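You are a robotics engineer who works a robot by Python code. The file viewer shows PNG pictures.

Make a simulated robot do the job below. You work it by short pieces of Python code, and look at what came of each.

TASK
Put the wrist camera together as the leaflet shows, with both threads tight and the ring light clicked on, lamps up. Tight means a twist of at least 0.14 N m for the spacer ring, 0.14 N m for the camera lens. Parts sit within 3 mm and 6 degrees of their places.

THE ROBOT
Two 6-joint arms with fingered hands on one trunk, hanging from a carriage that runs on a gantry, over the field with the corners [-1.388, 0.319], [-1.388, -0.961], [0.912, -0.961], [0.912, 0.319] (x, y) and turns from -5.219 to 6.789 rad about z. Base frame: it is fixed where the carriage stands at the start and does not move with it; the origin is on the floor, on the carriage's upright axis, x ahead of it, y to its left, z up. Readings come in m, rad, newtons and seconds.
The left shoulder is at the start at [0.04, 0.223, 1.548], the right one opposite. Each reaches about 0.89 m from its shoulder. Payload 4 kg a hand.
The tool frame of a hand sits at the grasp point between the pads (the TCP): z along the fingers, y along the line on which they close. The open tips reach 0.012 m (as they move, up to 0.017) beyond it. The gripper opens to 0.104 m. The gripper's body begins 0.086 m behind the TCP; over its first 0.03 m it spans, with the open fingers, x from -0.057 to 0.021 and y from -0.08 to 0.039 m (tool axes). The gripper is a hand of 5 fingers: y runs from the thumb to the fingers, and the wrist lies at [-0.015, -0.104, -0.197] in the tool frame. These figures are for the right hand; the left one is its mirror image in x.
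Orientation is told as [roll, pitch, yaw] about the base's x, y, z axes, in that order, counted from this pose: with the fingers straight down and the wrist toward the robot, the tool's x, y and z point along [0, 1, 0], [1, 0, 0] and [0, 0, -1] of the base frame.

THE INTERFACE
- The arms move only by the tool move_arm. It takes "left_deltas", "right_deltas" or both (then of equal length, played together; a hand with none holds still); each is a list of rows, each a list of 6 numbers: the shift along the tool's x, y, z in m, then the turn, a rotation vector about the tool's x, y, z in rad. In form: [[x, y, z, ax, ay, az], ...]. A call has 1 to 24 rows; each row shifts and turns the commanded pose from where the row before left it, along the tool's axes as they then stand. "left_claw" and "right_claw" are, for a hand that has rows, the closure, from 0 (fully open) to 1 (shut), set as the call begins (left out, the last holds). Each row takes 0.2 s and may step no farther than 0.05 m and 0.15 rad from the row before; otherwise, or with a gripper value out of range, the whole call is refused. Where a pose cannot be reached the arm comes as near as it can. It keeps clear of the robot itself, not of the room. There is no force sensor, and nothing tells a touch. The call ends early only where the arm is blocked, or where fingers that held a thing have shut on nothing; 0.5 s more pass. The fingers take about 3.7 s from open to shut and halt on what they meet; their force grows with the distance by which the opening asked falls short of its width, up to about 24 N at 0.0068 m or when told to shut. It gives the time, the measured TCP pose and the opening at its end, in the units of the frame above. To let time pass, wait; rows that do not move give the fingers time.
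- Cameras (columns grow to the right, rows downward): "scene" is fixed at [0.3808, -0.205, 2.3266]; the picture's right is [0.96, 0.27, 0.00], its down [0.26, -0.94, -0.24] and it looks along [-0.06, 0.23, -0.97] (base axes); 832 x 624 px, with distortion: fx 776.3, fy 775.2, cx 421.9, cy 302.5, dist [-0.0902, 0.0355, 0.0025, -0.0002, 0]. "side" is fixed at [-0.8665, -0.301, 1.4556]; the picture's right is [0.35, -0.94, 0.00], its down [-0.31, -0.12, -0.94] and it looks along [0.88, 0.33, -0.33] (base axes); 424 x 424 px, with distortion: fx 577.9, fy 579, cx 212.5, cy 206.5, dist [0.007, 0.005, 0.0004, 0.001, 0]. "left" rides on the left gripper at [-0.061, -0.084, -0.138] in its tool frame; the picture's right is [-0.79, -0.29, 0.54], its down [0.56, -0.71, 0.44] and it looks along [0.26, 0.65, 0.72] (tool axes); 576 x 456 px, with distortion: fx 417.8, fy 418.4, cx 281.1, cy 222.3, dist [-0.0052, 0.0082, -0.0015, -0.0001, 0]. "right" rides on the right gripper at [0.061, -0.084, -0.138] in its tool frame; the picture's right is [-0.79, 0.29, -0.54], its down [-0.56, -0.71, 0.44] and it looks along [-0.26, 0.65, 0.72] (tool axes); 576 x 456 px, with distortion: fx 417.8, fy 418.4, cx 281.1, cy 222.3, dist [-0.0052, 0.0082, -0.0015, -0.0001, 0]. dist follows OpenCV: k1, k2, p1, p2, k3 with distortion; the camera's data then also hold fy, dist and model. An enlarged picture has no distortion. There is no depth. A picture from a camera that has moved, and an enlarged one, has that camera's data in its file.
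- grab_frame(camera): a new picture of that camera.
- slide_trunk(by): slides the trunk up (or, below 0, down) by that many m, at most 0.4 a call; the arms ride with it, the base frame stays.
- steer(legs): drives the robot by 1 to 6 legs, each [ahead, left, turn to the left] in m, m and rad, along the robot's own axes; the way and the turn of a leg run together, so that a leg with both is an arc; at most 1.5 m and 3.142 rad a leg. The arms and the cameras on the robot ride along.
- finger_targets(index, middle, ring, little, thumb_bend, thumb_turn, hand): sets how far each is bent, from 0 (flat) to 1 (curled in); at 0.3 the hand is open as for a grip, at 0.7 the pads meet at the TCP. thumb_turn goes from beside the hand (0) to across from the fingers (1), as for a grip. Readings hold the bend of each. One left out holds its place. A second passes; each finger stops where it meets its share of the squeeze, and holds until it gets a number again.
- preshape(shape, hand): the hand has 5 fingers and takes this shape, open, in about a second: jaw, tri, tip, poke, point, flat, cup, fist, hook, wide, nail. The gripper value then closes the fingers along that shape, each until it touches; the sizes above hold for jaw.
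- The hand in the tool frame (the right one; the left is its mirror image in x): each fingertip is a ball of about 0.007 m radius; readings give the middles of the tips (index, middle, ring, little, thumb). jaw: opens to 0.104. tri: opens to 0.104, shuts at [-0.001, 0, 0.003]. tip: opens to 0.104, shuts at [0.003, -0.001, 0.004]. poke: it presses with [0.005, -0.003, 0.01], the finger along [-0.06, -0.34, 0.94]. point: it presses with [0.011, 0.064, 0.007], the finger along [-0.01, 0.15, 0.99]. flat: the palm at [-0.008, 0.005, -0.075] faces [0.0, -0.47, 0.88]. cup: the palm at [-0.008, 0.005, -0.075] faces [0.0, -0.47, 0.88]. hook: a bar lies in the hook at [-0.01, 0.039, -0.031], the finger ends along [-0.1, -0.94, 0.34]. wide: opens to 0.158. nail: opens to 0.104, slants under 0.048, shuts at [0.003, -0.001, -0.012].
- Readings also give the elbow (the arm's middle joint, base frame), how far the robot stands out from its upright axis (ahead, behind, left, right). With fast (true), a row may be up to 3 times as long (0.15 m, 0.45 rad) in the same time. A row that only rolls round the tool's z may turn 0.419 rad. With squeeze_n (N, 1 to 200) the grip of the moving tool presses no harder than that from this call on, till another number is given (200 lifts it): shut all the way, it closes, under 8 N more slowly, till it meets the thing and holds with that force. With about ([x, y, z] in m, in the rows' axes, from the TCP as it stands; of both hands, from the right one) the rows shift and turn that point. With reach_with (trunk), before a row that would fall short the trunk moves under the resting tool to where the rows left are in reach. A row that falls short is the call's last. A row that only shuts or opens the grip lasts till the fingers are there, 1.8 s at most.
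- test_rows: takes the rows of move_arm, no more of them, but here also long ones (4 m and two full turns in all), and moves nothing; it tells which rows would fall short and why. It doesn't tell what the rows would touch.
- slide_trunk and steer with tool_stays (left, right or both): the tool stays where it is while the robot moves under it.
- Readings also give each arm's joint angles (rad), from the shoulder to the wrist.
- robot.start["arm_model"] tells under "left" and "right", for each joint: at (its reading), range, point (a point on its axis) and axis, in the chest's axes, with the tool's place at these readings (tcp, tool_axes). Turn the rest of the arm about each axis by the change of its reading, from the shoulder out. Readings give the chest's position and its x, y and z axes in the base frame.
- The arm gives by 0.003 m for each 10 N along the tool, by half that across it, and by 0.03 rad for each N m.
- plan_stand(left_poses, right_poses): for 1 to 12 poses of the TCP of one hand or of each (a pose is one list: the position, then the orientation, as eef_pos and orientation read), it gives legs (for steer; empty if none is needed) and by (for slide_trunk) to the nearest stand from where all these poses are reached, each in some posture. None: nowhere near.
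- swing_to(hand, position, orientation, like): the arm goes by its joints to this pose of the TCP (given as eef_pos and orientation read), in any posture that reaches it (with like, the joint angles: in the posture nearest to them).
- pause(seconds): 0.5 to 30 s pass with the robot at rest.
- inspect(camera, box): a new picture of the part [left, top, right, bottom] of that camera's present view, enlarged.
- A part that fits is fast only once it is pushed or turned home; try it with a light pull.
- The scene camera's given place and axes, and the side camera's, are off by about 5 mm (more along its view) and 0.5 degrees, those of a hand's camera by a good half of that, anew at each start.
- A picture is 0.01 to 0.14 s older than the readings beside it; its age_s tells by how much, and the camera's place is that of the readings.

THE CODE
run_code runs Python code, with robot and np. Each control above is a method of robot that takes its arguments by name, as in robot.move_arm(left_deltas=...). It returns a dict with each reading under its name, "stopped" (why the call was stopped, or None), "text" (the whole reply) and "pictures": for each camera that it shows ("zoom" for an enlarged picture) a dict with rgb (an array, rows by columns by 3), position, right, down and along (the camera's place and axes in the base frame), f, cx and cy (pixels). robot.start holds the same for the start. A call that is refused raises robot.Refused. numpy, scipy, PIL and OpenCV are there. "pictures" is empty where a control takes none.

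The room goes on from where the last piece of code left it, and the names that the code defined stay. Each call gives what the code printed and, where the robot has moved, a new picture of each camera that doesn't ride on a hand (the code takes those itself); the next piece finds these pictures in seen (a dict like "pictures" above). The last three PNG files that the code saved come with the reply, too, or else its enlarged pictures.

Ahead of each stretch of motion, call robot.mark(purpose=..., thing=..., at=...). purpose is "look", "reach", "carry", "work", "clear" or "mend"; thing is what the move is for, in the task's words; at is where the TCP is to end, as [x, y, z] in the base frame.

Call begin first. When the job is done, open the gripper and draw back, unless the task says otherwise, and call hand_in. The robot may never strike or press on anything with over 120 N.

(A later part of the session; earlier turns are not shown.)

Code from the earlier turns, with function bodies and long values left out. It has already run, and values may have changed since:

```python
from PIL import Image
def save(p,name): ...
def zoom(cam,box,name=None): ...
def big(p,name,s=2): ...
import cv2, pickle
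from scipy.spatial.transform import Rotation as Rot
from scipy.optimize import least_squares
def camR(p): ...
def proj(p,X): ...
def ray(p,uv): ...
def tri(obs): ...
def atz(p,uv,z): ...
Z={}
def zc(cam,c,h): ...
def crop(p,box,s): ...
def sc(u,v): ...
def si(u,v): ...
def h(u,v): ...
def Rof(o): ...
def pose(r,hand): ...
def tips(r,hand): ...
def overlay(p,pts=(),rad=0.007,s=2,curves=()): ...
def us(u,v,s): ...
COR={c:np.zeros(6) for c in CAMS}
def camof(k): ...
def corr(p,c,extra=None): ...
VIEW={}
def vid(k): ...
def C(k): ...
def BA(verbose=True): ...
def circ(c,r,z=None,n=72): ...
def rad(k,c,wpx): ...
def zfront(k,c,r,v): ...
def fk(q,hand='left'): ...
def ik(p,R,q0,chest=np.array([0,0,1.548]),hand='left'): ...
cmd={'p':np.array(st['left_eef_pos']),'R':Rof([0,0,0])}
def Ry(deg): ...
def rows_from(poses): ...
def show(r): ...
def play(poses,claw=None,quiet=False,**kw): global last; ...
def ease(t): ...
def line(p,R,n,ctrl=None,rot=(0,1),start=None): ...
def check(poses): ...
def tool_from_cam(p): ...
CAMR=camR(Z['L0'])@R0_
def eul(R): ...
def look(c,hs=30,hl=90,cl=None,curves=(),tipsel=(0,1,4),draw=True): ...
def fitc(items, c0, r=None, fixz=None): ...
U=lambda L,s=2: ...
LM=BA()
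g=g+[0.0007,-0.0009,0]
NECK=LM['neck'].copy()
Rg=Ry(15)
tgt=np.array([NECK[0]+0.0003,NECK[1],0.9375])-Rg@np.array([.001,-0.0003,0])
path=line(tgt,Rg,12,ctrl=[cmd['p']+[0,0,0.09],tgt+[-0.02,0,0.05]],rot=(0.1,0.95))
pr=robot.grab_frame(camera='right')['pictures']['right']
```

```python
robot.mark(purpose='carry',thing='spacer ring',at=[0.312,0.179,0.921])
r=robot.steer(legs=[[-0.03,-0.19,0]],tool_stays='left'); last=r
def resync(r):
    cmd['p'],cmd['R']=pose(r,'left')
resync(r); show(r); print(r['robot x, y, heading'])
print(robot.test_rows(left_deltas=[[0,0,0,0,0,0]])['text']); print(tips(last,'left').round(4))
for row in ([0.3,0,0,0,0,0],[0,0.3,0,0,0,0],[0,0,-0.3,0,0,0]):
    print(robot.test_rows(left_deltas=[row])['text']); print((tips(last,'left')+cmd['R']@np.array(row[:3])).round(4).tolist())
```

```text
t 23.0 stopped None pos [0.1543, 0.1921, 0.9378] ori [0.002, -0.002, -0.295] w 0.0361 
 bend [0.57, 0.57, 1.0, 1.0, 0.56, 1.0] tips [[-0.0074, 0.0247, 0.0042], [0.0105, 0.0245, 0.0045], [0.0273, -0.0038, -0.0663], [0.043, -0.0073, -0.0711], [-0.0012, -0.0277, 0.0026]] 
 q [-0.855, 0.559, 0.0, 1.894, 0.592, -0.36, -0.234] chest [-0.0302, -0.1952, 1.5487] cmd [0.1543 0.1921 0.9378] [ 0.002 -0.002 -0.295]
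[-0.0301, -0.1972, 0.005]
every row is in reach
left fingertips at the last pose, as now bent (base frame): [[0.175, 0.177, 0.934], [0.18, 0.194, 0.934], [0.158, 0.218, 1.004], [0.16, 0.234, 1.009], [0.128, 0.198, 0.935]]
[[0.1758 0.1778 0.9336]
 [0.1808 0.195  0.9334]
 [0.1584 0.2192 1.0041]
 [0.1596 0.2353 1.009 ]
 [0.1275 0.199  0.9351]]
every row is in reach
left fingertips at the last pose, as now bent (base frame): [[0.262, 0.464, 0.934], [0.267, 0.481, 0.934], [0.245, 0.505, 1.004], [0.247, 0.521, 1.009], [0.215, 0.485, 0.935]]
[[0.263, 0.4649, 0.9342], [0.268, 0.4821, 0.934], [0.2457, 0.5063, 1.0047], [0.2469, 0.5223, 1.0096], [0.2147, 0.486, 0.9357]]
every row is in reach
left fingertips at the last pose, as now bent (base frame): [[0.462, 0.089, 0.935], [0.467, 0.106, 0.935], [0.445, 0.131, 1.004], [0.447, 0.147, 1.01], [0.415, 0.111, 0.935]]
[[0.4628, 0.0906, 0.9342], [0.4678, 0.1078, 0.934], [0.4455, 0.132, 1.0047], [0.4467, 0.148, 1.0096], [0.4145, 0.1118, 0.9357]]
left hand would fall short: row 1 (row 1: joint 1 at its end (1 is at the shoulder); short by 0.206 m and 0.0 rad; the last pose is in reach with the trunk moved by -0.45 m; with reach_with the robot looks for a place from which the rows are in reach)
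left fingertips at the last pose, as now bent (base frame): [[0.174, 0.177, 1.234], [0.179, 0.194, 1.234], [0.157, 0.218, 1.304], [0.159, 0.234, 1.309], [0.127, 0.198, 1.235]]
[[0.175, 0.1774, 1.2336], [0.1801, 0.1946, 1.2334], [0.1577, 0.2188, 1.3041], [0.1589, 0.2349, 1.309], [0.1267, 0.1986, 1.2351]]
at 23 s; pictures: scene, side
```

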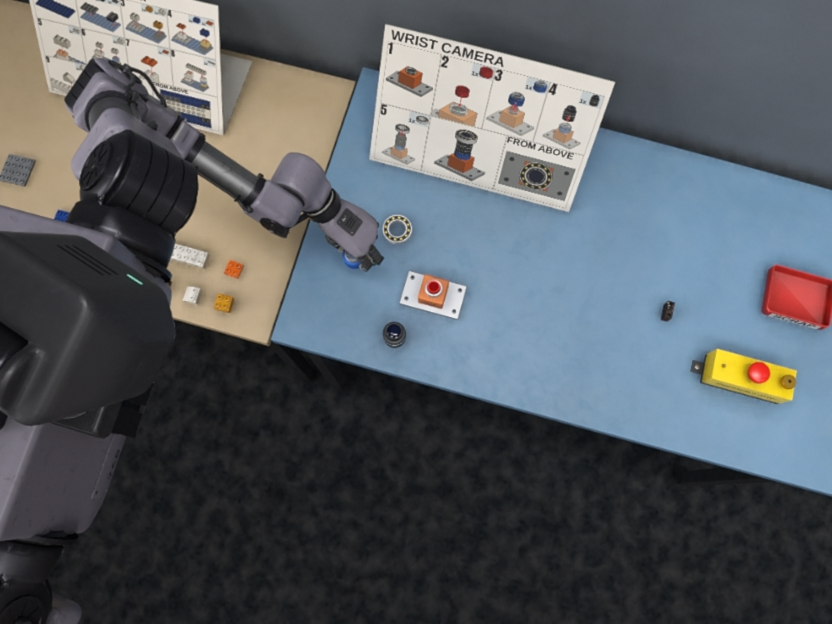

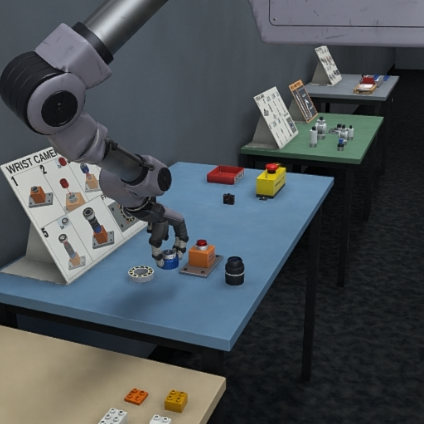

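```python
import re, ast
def cmd_from_test():
    rng=np.random.default_rng(1); data=[]
    for i in range(14):
        row=np.r_[rng.uniform(-.25,.25,3),rng.uniform(-1.2,1.2,3)]
        t=robot.test_rows(left_deltas=[row.tolist()])['text']; data.append((row,np.array(ast.literal_eval(t.split('(base frame): ')[1].split('\n')[0]))))
    p0,Rr=cmd['p'],cmd['R']; T0=np.array(last['left_fingertips'])
    def res(x):
        p=p0+x[:3]; R=Rot.from_rotvec(x[3:6]).as_matrix()@Rr; Tt=T0+x[6:].reshape(5,3)
        return np.concatenate([((p+R@row[:3])+Tt@(R@Rot.from_rotvec(row[3:]).as_matrix()).T-F).ravel() for row,F in data])
    s=least_squares(res,np.zeros(21),x_scale=.001); print('cmd fix',(s.x[:6]*1000).round(2),'rms',s.fun.std().round(5))
    cmd['p']=p0+s.x[:3]; cmd['R']=Rot.from_rotvec(s.x[3:6]).as_matrix()@Rr
cmd_from_test()
from scipy.ndimage import map_coordinates, gaussian_filter
def frame(n):
    n=n/np.linalg.norm(n); a=np.cross([0,1,0],n); a/=np.linalg.norm(a); return a,np.cross(n,a),n
def arcpts(p,c,n,r,dz,angs):
    a,b,n=frame(n); v=p['position']-c; t0=np.arctan2(v@b,v@a); t=t0+np.radians(angs)
    return c+dz*n+r*(np.outer(np.cos(t),a)+np.outer(np.sin(t),b))
def snap(p,img,c,n,r,dz,angs,win):
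    uv=proj(p,arcpts(p,c,n,r,dz,angs)); uv2=proj(p,arcpts(p,c,n,r,dz,angs+.5)); t=uv2-uv; t/=np.linalg.norm(t,axis=1)[:,None]; nn=np.c_[t[:,1],-t[:,0]]
    s=np.arange(-win,win+.01,.25); Q=uv[:,None]+s[None,:,None]*nn[:,None]
    V=np.stack([map_coordinates(img[...,k],[Q[...,1],Q[...,0]],order=1,mode='nearest') for k in range(3)],-1)
    G=np.linalg.norm(np.gradient(V,axis=1),axis=2)*np.exp(-(s/win)**2*.7); j=G.argmax(1)
    return uv+s[j][:,None]*nn,nn
def fitpose(items,c,n=(0,0,1),wins=(6,4,2.5,2),fixn=False,free=()):
    # items: (key, name, angle ranges); MOD[name]=[r,dz]
    c=np.array(c,float); n=np.array(n,float); P={k:C(k) for k,_,_ in items}; I={k:gaussian_filter(np.sqrt(P[k]['rgb'].astype(float)),(.8,.8,0)) for k in P}
    for win in wins:
        D=[]
        for k,nm,rg in items:
            angs=np.concatenate([np.arange(a,b+.1,3.) for a,b in rg]); D.append((k,nm,angs)+snap(P[k],I[k],c,n,*MOD[nm],angs,win))
        def res(x):
            cc=x[:3]; nn=n if fixn else np.array([x[3],x[4],1]); M={k:list(v) for k,v in MOD.items()}
            for (nm,j),v in zip(free,x[5:]): M[nm][j]=v
            return np.concatenate([((proj(P[k],arcpts(P[k],cc,nn,*M[nm],angs))-q)*nr).sum(1) for k,nm,angs,q,nr in D])
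        s=least_squares(res,np.r_[c,n[:2]/n[2],[MOD[nm][j] for nm,j in free]],x_scale=np.r_[[.001]*3,.03,.03,[.001]*len(free)],loss='cauchy',f_scale=.6)
        c=s.x[:3]
        if not fixn: n=np.array([s.x[3],s.x[4],1]); n/=np.linalg.norm(n)
        for (nm,j),v in zip(free,s.x[5:]): MOD[nm][j]=v
    print('fit c',c.round(5),'n deg',np.degrees(n[:2]).round(2),'med px',np.median(abs(s.fun)).round(2),{nm:np.round(MOD[nm],5).tolist() for nm,j in free})
    return c,n
def drawfit(items,k,c,n,s=2):
    return overlay(C(k),s=s,curves=[arcpts(C(k),c,n,*MOD[nm],np.arange(a,b+.1,3.)) for kk,nm,rg in items if kk==k for a,b in rg])
MOD={'b_in':[.0116,0],'b_out':[.0156,0],'b_nb':[.0165,-.008],'b_bot':[.0217,-.0295],'b_sh':[.0217,-.009]}
c=atz(C('L7'),us(596,445,2),LM['blue'][2])
it=[('L7','b_in',[(90,270)]),('L7','b_out',[(-90,90)]),('L7','b_nb',[(-75,75)]),('L7','b_bot',[(-60,65)]),('L7','b_sh',[(95,130)])]
c,n=fitpose(it,c,fixn=True,free=[('b_in',0),('b_out',0),('b_nb',1),('b_bot',1),('b_sh',0),('b_bot',0)])
drawfit(it,'L7',c,n).save('a.png')
Z['L10']=zc('left',(300,290),90); overlay(C('L10')).save('b.png')
```

```text
cmd fix [-0.35 -0.87 -0.03 -1.04 -0.02 -0.65] rms 0.00027
fit c [0.09865 0.20269 0.88213] n deg [0. 0.] med px 0.24 {'b_in': [0.00999, 0.0], 'b_out': [0.01659, 0.0], 'b_nb': [0.0165, -0.01041], 'b_bot': [0.02152, -0.03247], 'b_sh': [0.02077, -0.009]}
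at 23 s; pictures: scene, side, a.png, b.png
```

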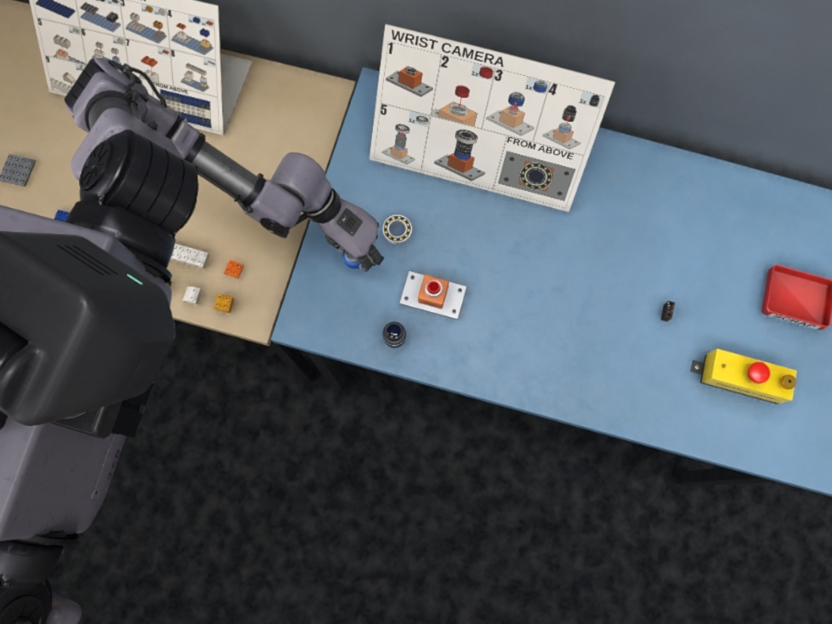

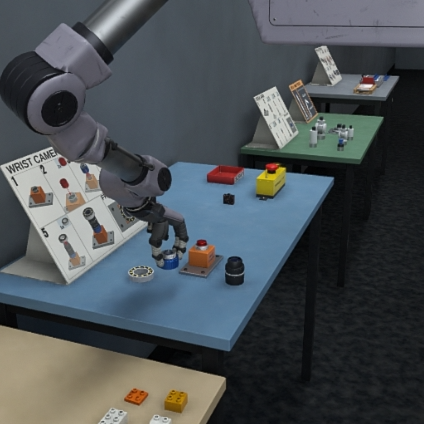

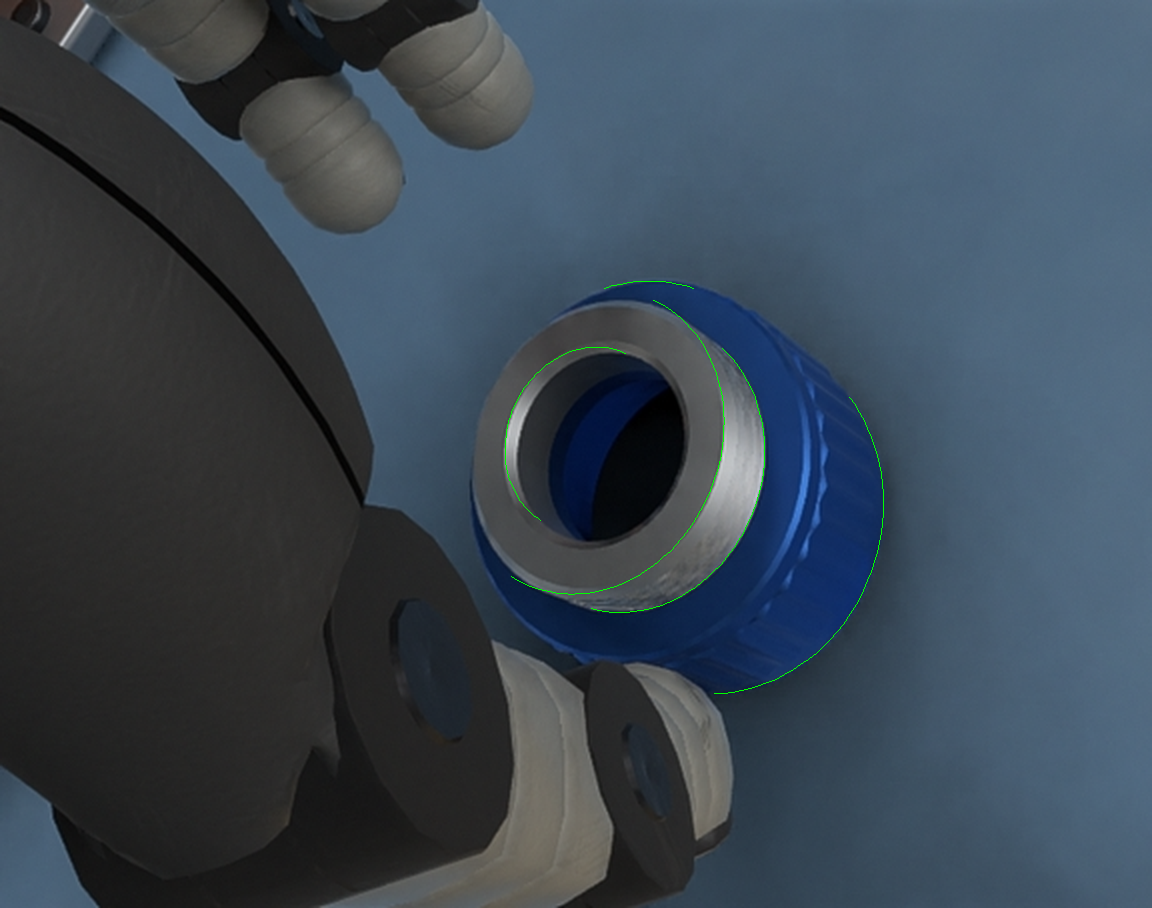

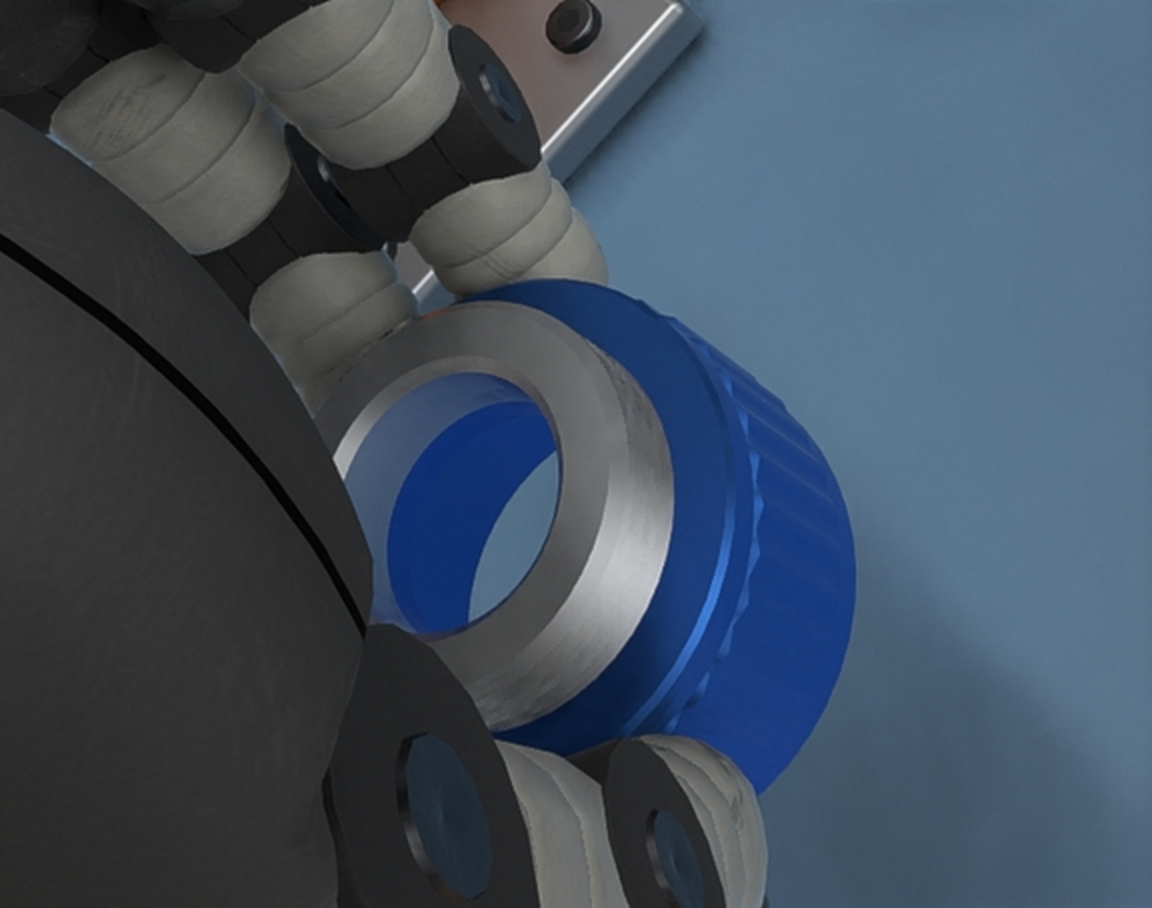

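```python
MOD={'b_bore':[.0102,-.001],'b_bore2':[.0102,-.008],'b_out':[.0155,0],'b_nb':[.0165,-.008],'b_bot':[.0217,-.0295],'b_sh':[.0217,-.009]}
c=atz(C('L7'),us(596,445,2),LM['blue'][2])
it=[('L7','b_bore',[(-180,177)]),('L7','b_bore2',[(120,240)]),('L7','b_out',[(-70,70)]),('L7','b_nb',[(-75,75)]),('L7','b_bot',[(-60,65)]),('L7','b_sh',[(90,130)])]
c,n=fitpose(it,c,fixn=True,wins=(4,3))
c,n=fitpose(it,c,fixn=True,wins=(3,2,2),free=[('b_bore',0),('b_bore2',0),('b_out',0),('b_bot',1),('b_sh',0),('b_bot',0)])
drawfit(it,'L7',c,n).save('a.png')
fitpose(it,c,wins=(2,2))
def blue_it(k): return [(k,'b_bore',[(-75,170)]),(k,'b_bore2',[(120,240)]),(k,'b_out',[(-55,60)]),(k,'b_nb',[(-60,75)]),(k,'b_bot',[(-28,65)]),(k,'b_sh',[(90,125)])]
pp,RR=pose(last,'left')
c=atz(C('L10'),us(437,497,2),pp[2]+.013)
c,n=fitpose(blue_it('L10'),c,wins=(10,7,5,3,2,2)); drawfit(blue_it('L10'),'L10',c,n).save('b.png')
def intool(k,c,n):
    Rt=camR(Z[k]).T@CAMR; pt=Z[k]['position']-Rt@np.array([-0.0605,-0.0845,-0.1375]); return Rt.T@(c-pt),Rt.T@n
ct,nt=intool('L10',c,n); print(ct,np.degrees(nt))
```

```text
fit c [0.09805 0.20266 0.88097] n deg [0. 0.] med px 0.26 {}
fit c [0.09835 0.20268 0.88037] n deg [0. 0.] med px 0.02 {'b_bore': [0.01036, -0.001], 'b_bore2': [0.01036, -0.008], 'b_out': [0.01545, 0.0], 'b_bot': [0.02151, -0.03], 'b_sh': [0.02155, -0.009]}
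fit c [0.09836 0.20268 0.88035] n deg [-0.03  0.06] med px 0.02 {}
fit c [0.15432 0.19161 0.94994] n deg [-0.22  0.29] med px 0.01 {}
[-6.29796849e-05  8.12145725e-04 -1.26717623e-02] [  0.23369605  -0.26372988 -57.29469594]
at 23 s; pictures: a.png, b.png
```

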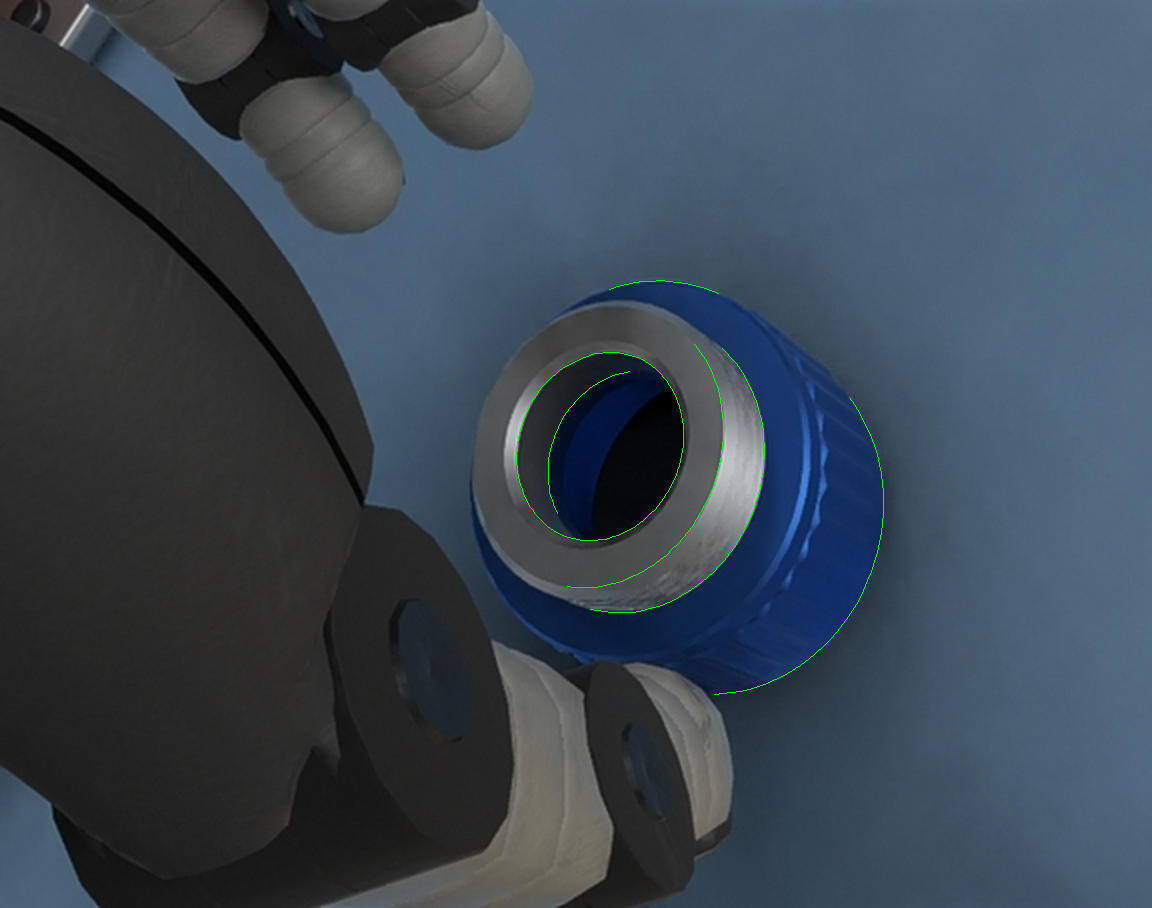

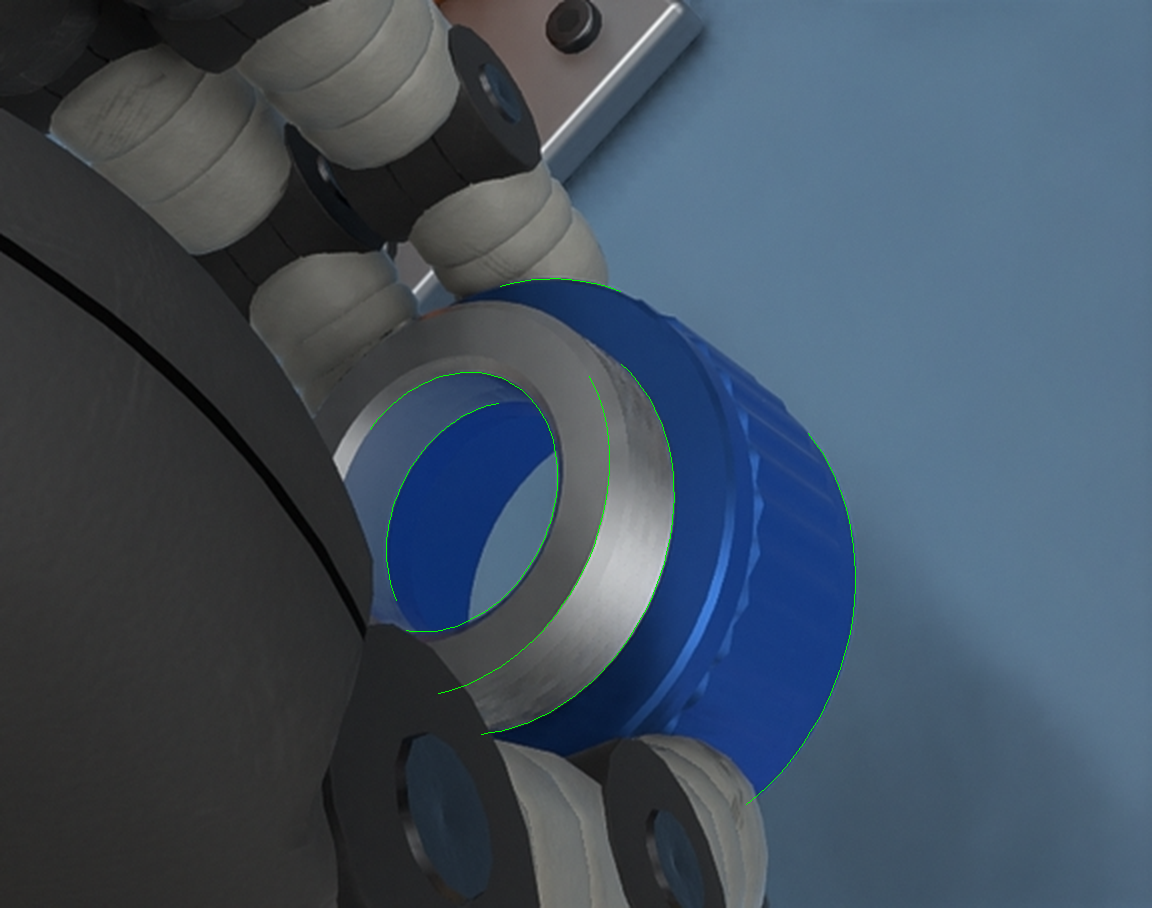

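```python
def ok(poses):
    rows=np.array(rows_from(poses)); t=robot.test_rows(left_deltas=rows.tolist())['text']
    good=t.startswith('every row')
    if not good: print(t[:400])
    return good
def go(poses,**kw):
    assert ok(poses); return play(poses,**kw)
def line(p,R,n,ctrl=None,rv=None):
    p0,Ra=cmd['p'],cmd['R']; p=np.array(p,float); out=[]
    if rv is None: rv=Rot.from_matrix(Ra.T@R).as_rotvec()
    pts=[p0]+([np.array(c,float) for c in ctrl] if ctrl else [])+[p]
    for i in range(1,n+1):
        s=ease(i/n); P=[x.copy() for x in pts]
        while len(P)>1: P=[(1-s)*a+s*b for a,b in zip(P[:-1],P[1:])]
        out.append((P[0],Ra@Rot.from_rotvec(rv*s).as_matrix()))
    return out
GT=np.array([0.0005,0.0004,0])
Rg=Ry(120); tgt=np.array([NECK[0],NECK[1],0.9375])-Rg@GT
print('whole stroke in reach:',ok([(tgt,Rg)]+[(np.array([NECK[0],NECK[1],z]),Ry(y)) for y,z in [(120,.922),(60,.92),(0,.92),(-60,.92),(-130,.913),(-130,.965),(-60,.965),(30,.965),(120,.965)]]))
r=go(line(tgt,Rg,21,ctrl=[cmd['p']+[0.08,0,0.015],tgt+[0,0,0.025]]))
look(NECK+[0,0,.018],hs=32,hl=100,cl=(320,300),curves=[circ(NECK,.0155)],tipsel=())
```

```text
whole stroke in reach: True
t 27.6 stopped None pos [0.3119, 0.1796, 0.9382] ori [0.001, 0.002, 2.096] w 0.0356 
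 bend [0.57, 0.57, 1.0, 1.0, 0.57, 1.0] tips [[-0.0074, 0.0247, 0.0042], [0.0105, 0.0245, 0.0045], [0.0273, -0.0038, -0.0663], [0.043, -0.0073, -0.0711], [0.0002, -0.0267, 0.0026]] 
 q [0.031, -0.003, 0.0, 1.307, -0.553, -1.679, 2.131] chest [-0.0303, -0.1953, 1.5487] cmd [0.3121 0.1789 0.9375] [0.    0.    2.094]
look 10
at 28 s; pictures: scene, side, a.png, b.png, c.png
```

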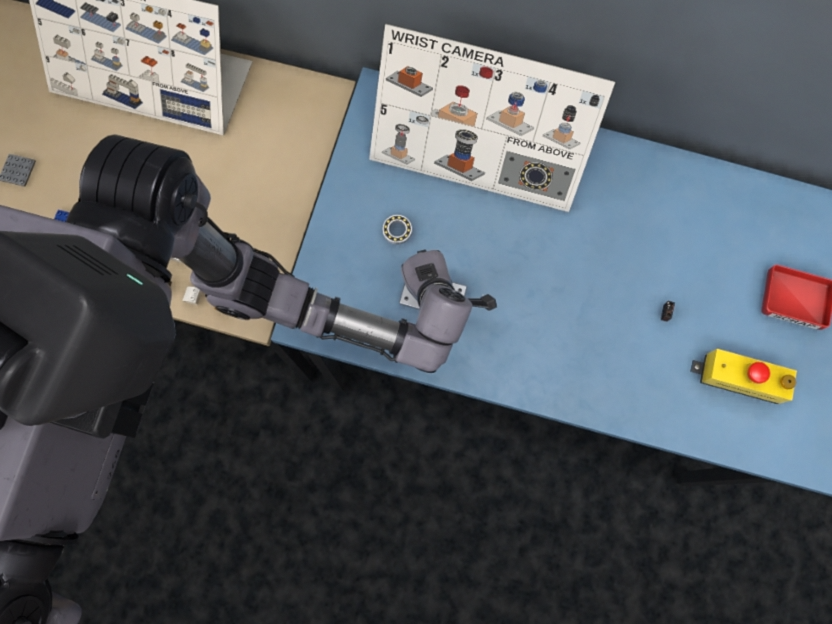

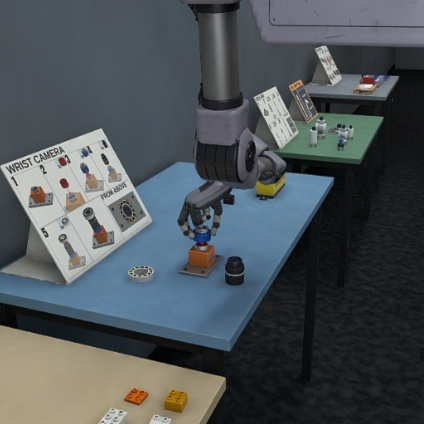

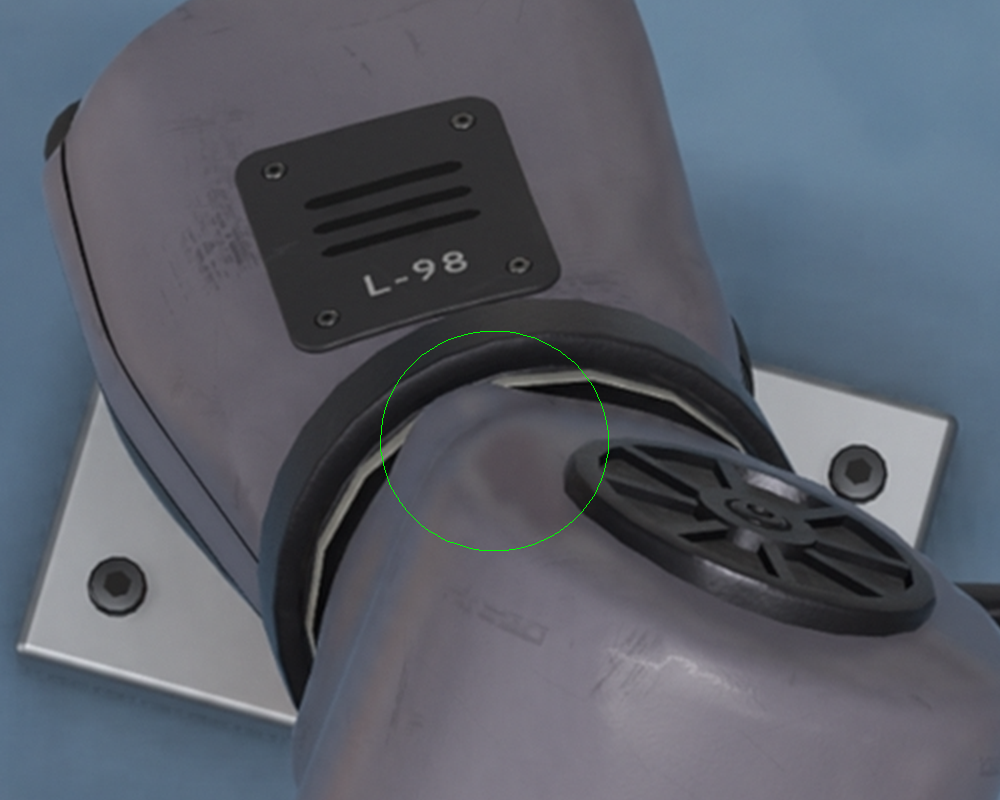

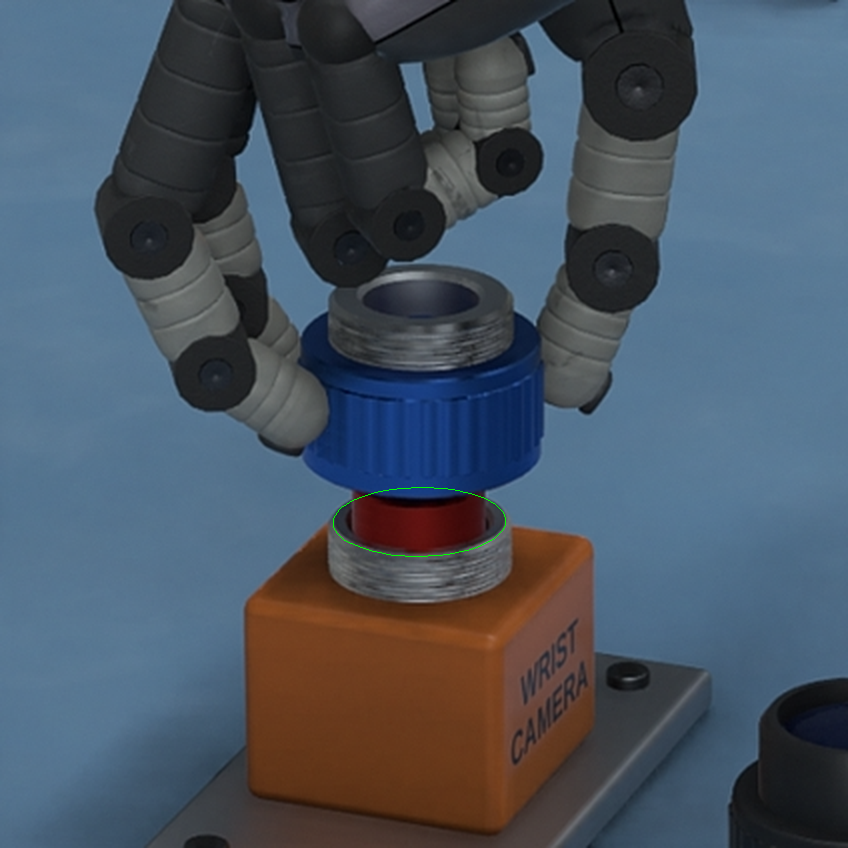

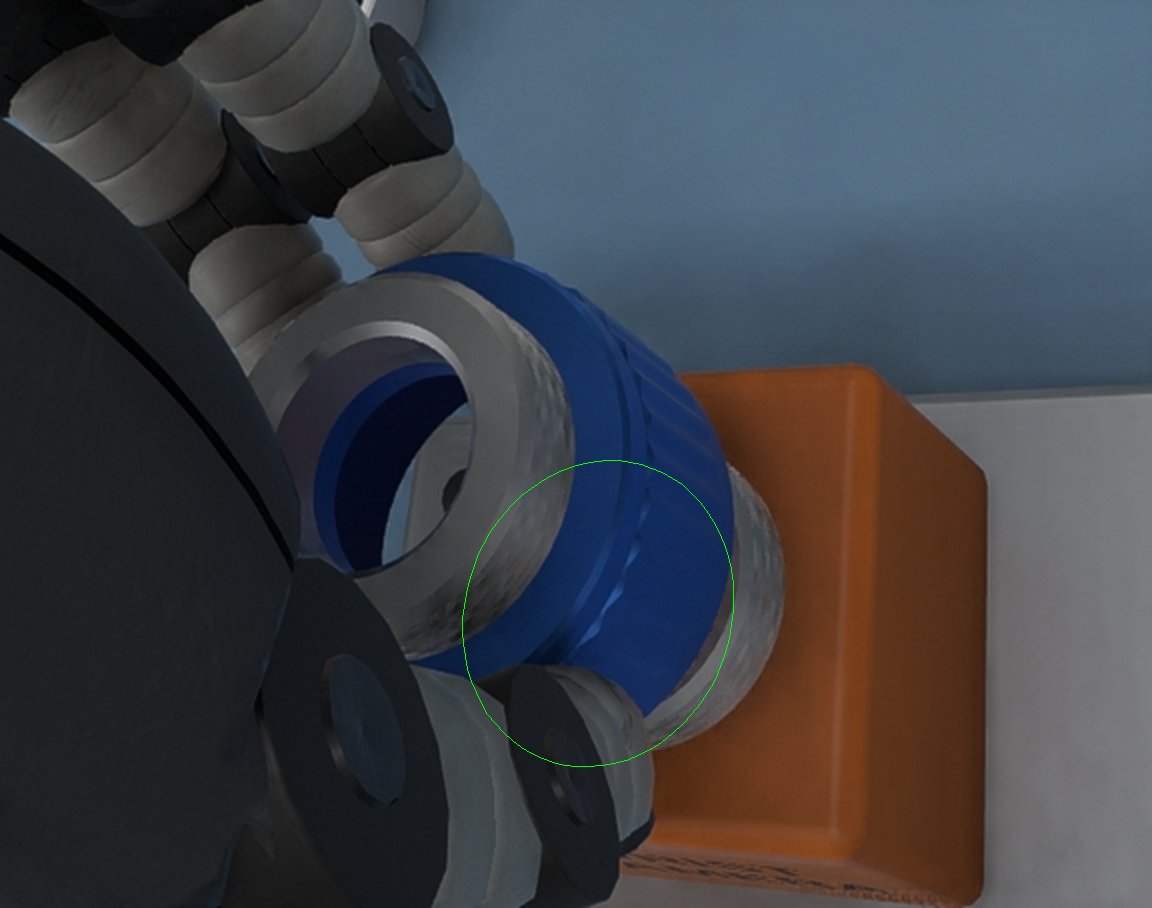

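```python
from scipy import ndimage as ndi
def pin(i,names=('s1','s2','s3','s4'),show_=True):
    k='Lw%d'%i; obs=[]; ims=[]
    for nme in names:
        uv=proj(C(k),LM[nme])[0]
        if not(20<uv[0]<560 and 15<uv[1]<445): continue
        kk='Lp%d%s'%(i,nme); Z[kk]=zc('left',(np.clip(uv[0],51,525),np.clip(uv[1],40,416)),40); p=C(kk)
        g=np.linspace(-.008,.008,161); G=np.stack(np.meshgrid(g,g),-1).reshape(-1,2); Q=proj(p,LM[nme]+np.c_[G,np.zeros(len(G))])
        im=map_coordinates(p['rgb'].astype(float).mean(2),[Q[:,1],Q[:,0]],order=1,mode='nearest').reshape(161,161)
        rr=np.hypot(*np.meshgrid(np.arange(-30,31),np.arange(-30,31))); a=(rr<17)*1.;b=((rr>19)&(rr<27))*1.
        sc_=ndi.correlate(np.log(im+5),b/b.sum()-a/a.sum()); m=np.hypot(*np.meshgrid(g,g))<.003; j=np.unravel_index(np.where(m,sc_,-9).argmax(),sc_.shape)
        X=LM[nme]+[g[j[1]],g[j[0]],0]; print(nme,((X-LM[nme])*1000).round(2),sc_[j].round(2))
        o=np.clip(im*2,0,255).astype(np.uint8); o[j[0]-1:j[0]+2,j[1]-1:j[1]+2]=255; ims.append(o)
        obs.append((kk,nme,proj(p,X)[0]))
    def res(v):
        out=[(proj(corr(Z[kk],COR['left'],v),LM[nme])[0]-uv)*.2/Z[kk]['f']/.00012 for kk,nme,uv in obs]
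        return np.concatenate(out+[v/np.array([.001]*3+[.0018]*3)])
    s=least_squares(res,np.zeros(6),x_scale=.001); VIEW[vid(k)]=s.x
    for kk in Z:
        if kk.startswith('L') and np.linalg.norm(Z[kk]['position']-Z[k]['position'])<.0003: VIEW[vid(kk)]=s.x
    print('view',(s.x*1000).round(2),s.fun[:-6].round(1))
    if show_: Image.fromarray(np.hstack(ims)).save('c.png')
    return obs
ob=pin(10,('s3','s4'))
def blue_si(k): return [(k,'b_out',[(130,230)]),(k,'b_nb',[(-70,70)]),(k,'b_bot',[(-60,70)])]
it=blue_it('L10'); c0=atz(C('L10'),us(368,450,2),.9505)
c,n=fitpose(it,c0,wins=(8,6,4,3,3)); print('bottom - neck',(c-.030*n-NECK)*1000)
it=it+blue_si('si10')
c,n=fitpose(it,c,n,wins=(5,4,3,3)); print('bottom - neck',(c-.030*n-NECK)*1000)
drawfit(it,'L10',c,n).save('a.png');drawfit(it,'si10',c,n,3).crop((330,300,930,950)).save('b.png')
```

```text
s3 [0.7 2.9 0. ] 0.21
s4 [0.  0.1 0. ] 0.32
view [-3.56 -0.84 -7.54  0.81  0.81  2.05] [-2.5  5.1  2.3 -5.7]
fit c [0.31305 0.17947 0.95841] n deg [ 0.92 -0.27] med px 0.23 {}
bottom - neck [ 1.13953101  0.58464375 21.75269122]
fit c [0.31304 0.17947 0.9584 ] n deg [ 0.89 -0.31] med px 0.25 {}
bottom - neck [ 1.15263496  0.60723955 21.74786053]
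at 28 s; pictures: c.png, a.png, b.png
```

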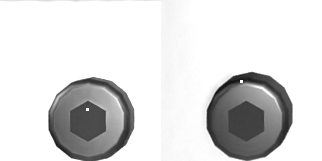

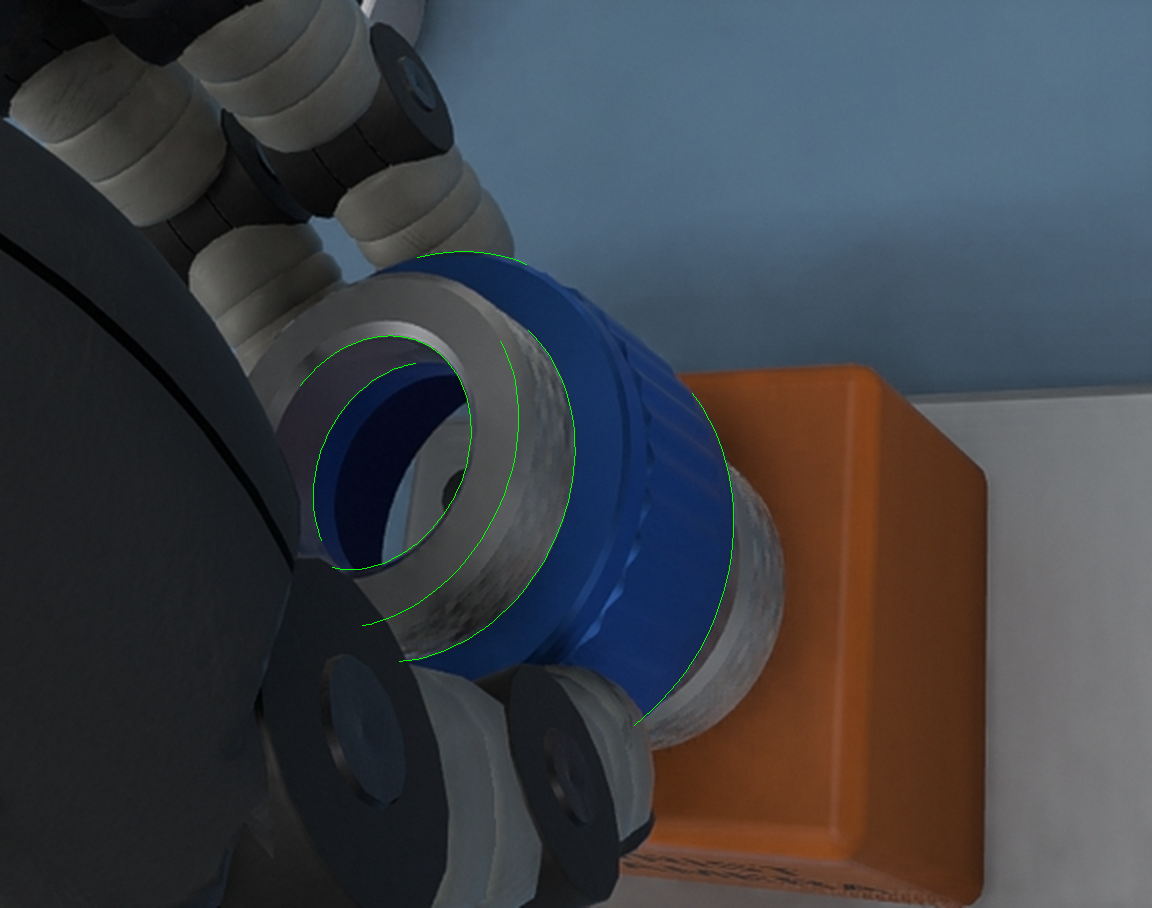

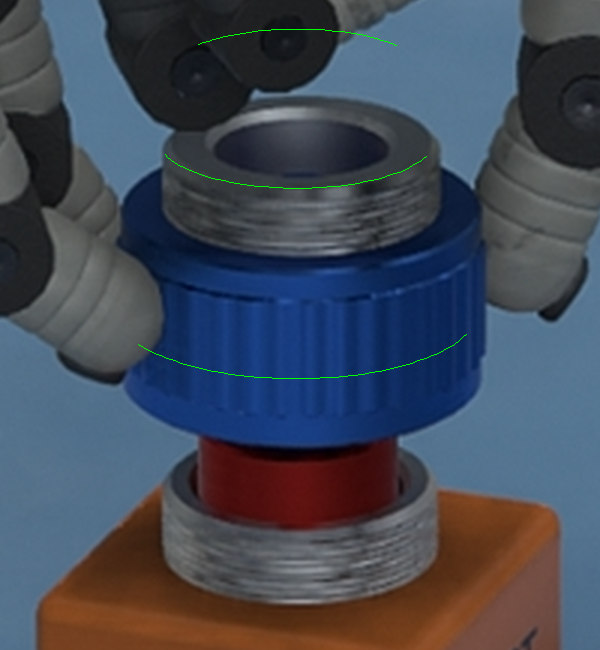

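```python
def pin(i,names=('s1','s2','s3','s4'),show_=True):
    k='Lw%d'%i; obs=[]; ims=[]
    same=lambda: [kk for kk in Z if kk.startswith('L') and np.linalg.norm(Z[kk]['position']-Z[k]['position'])<.0003]
    for kk in same(): VIEW.pop(vid(kk),None)
    for nme in names:
        uv=proj(C(k),LM[nme])[0]
        if not(20<uv[0]<560 and 15<uv[1]<445): continue
        kk='Lp%d%s'%(i,nme); Z[kk]=zc('left',(np.clip(uv[0],51,525),np.clip(uv[1],40,416)),40); p=C(kk)
        g=np.linspace(-.012,.012,241); G=np.stack(np.meshgrid(g,g),-1).reshape(-1,2); Q=proj(p,LM[nme]+np.c_[G,np.zeros(len(G))])
        im=map_coordinates(p['rgb'].astype(float).mean(2),[Q[:,1],Q[:,0]],order=1,mode='nearest').reshape(241,241); L=np.log(im+5)
        rr=np.hypot(*np.meshgrid(np.arange(-56,57),np.arange(-56,57)))
        def cs(r0,r1,r2): a=(rr<r0)*1.;b=((rr>r1)&(rr<r2))*1.; return cv2.filter2D(L,-1,b/b.sum()-a/a.sum())
        gx,gy=np.meshgrid(g,g); j=np.unravel_index(np.where(np.hypot(gx,gy)<.007,cs(41,44,55),-9).argmax(),L.shape)
        sc_=cs(18,20,27); j=np.unravel_index(np.where(np.hypot(gx-g[j[1]],gy-g[j[0]])<.0012,sc_,-9).argmax(),L.shape)
        X=LM[nme]+[g[j[1]],g[j[0]],0]; print(nme,((X-LM[nme])*1000).round(2),sc_[j].round(2))
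        o=np.clip(im*2,0,255).astype(np.uint8); o[j[0]-1:j[0]+2,j[1]-1:j[1]+2]=255; ims.append(o)
        obs.append((kk,nme,proj(p,X)[0]))
    def res(v):
        out=[(proj(corr(Z[kk],COR['left'],v),LM[nme])[0]-uv)*.2/Z[kk]['f']/.00012 for kk,nme,uv in obs]
        return np.concatenate(out+[v/np.array([.002,.002,.0012]+[.0018]*3)])
    s=least_squares(res,np.zeros(6),x_scale=.001)
    for kk in same(): VIEW[vid(kk)]=s.x
    print('view',(s.x*1000).round(2),s.fun[:-6].round(1))
    if show_: Image.fromarray(np.hstack(ims)).save('c.png')
    return obs
ob=pin(10,('s3','s4'))
it=blue_it('L10'); c0=atz(C('L10'),us(368,450,2),.9505)
c,n=fitpose(it,c0,wins=(8,6,4,3,3)); print('bottom - neck',(c-.030*n-NECK)*1000)
it=it+blue_si('si10')
c,n=fitpose(it,c,n,wins=(5,4,3,3)); print('bottom - neck',(c-.030*n-NECK)*1000)
overlay(C('L10'),curves=[circ(NECK,.0155),circ(NECK,.0165,NECK[2]-.008)]).save('a.png');drawfit(it,'si10',c,n,3).crop((330,300,930,950)).save('b.png')
```

```text
s3 [0.8 4.1 0. ] 0.56
s4 [0.5 4.  0. ] 0.48
view [-1.18  3.53 -1.3  -0.23  0.63  1.32] [-1.   0.5  1.1 -0.4]
fit c [0.31105 0.17843 0.95068] n deg [ 0.89 -0.27] med px 0.24 {}
bottom - neck [-0.84227175 -0.44867595 14.02841167]
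fit c [0.31109 0.17841 0.95075] n deg [ 0.86 -0.33] med px 0.23 {}
bottom - neck [-0.7823994  -0.44202435 14.09208673]
at 28 s; pictures: c.png, a.png, b.png
```

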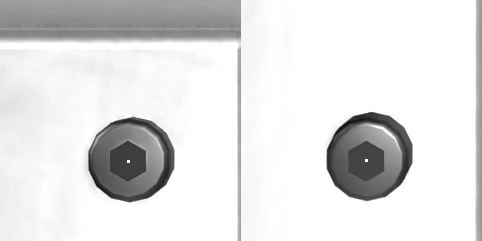

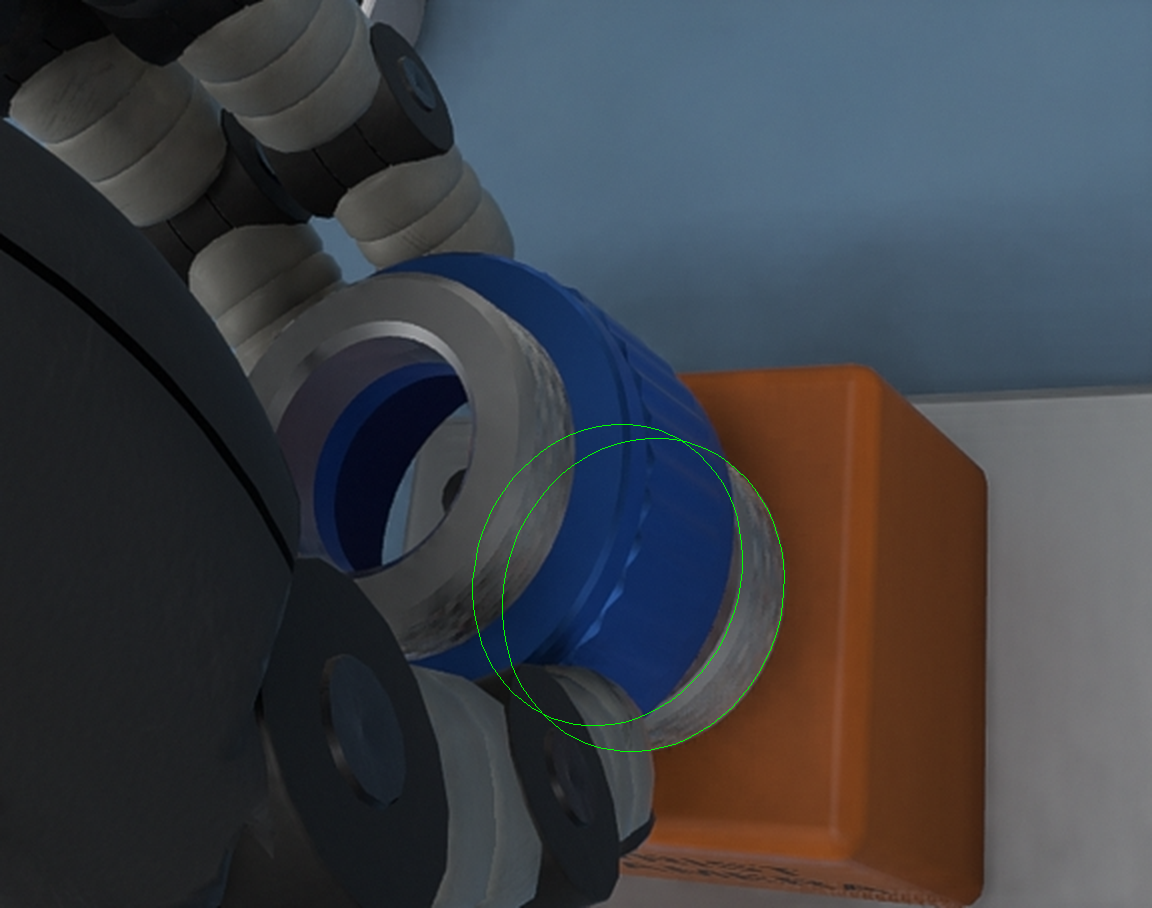

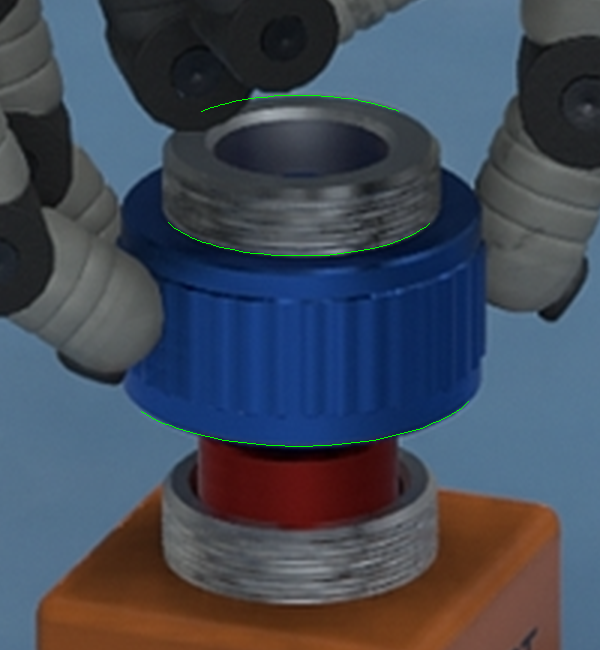

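```python
tgt=cmd['p']+[0.0007,0.0004,0]; tgt[2]=0.9200
r=go(line(tgt,cmd['R'],5,ctrl=[tgt+[0,0,0.008]]))
def meas_blue(z,names=('s1','s2','s3','s4')):
    i=look(NECK+[0,0,.012],hs=28,hl=100,cl=(320,300),tipsel=())
    pin(i,names,show_=False); k='L%d'%i
    it=blue_it(k); c0=atz(C(k),us(368,450,2),z)
    c,n=fitpose(it,c0,wins=(12,10,8,6,4,3,3)); print('bottom - neck',((c-.030*n-NECK)*1000).round(2),'in cam',((camR(C(k))@(c-C(k)['position']))*1000).round(2))
    drawfit(it,k,c,n).save('c.png'); drawfit(blue_si('si%d'%i),'si%d'%i,c,n).save('b.png')
    import os; os.remove('a.png')
    return c,n
print('in cam before',((camR(C('L10'))@(c-C('L10')['position']))*1000).round(2))
c,n=meas_blue(.934,('s3','s4'))
```

```text
t 28.9 stopped None pos [0.313, 0.1786, 0.9209] ori [0.0, 0.003, 2.095] w 0.0356 
 bend [0.57, 0.57, 1.0, 1.0, 0.57, 1.0] tips [[-0.0074, 0.0247, 0.0042], [0.0099, 0.0246, 0.0035], [0.0273, -0.0038, -0.0663], [0.043, -0.0073, -0.0711], [0.0002, -0.0267, 0.0026]] 
 q [0.045, -0.003, 0.0, 1.232, -0.552, -1.627, 2.161] chest [-0.0302, -0.1953, 1.5487] cmd [0.3128 0.1793 0.92  ] [0.    0.    2.094]
in cam before [ -3.32  29.65 162.92]
look 11
s3 [2.6 1.5 0. ] 0.54
s4 [2.4 0.9 0. ] 0.45
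view [-3.06  0.76 -1.21  0.17  0.15  0.89] [-0.7  0.5  0.7 -0.6]
fit c [0.31082 0.17864 0.93316] n deg [-0.54 -0.31] med px 0.01 {}
bottom - neck [-0.32 -0.22 -3.5 ] in cam [ -3.88  29.69 163.19]
at 29 s; pictures: scene, side, c.png, b.png
```

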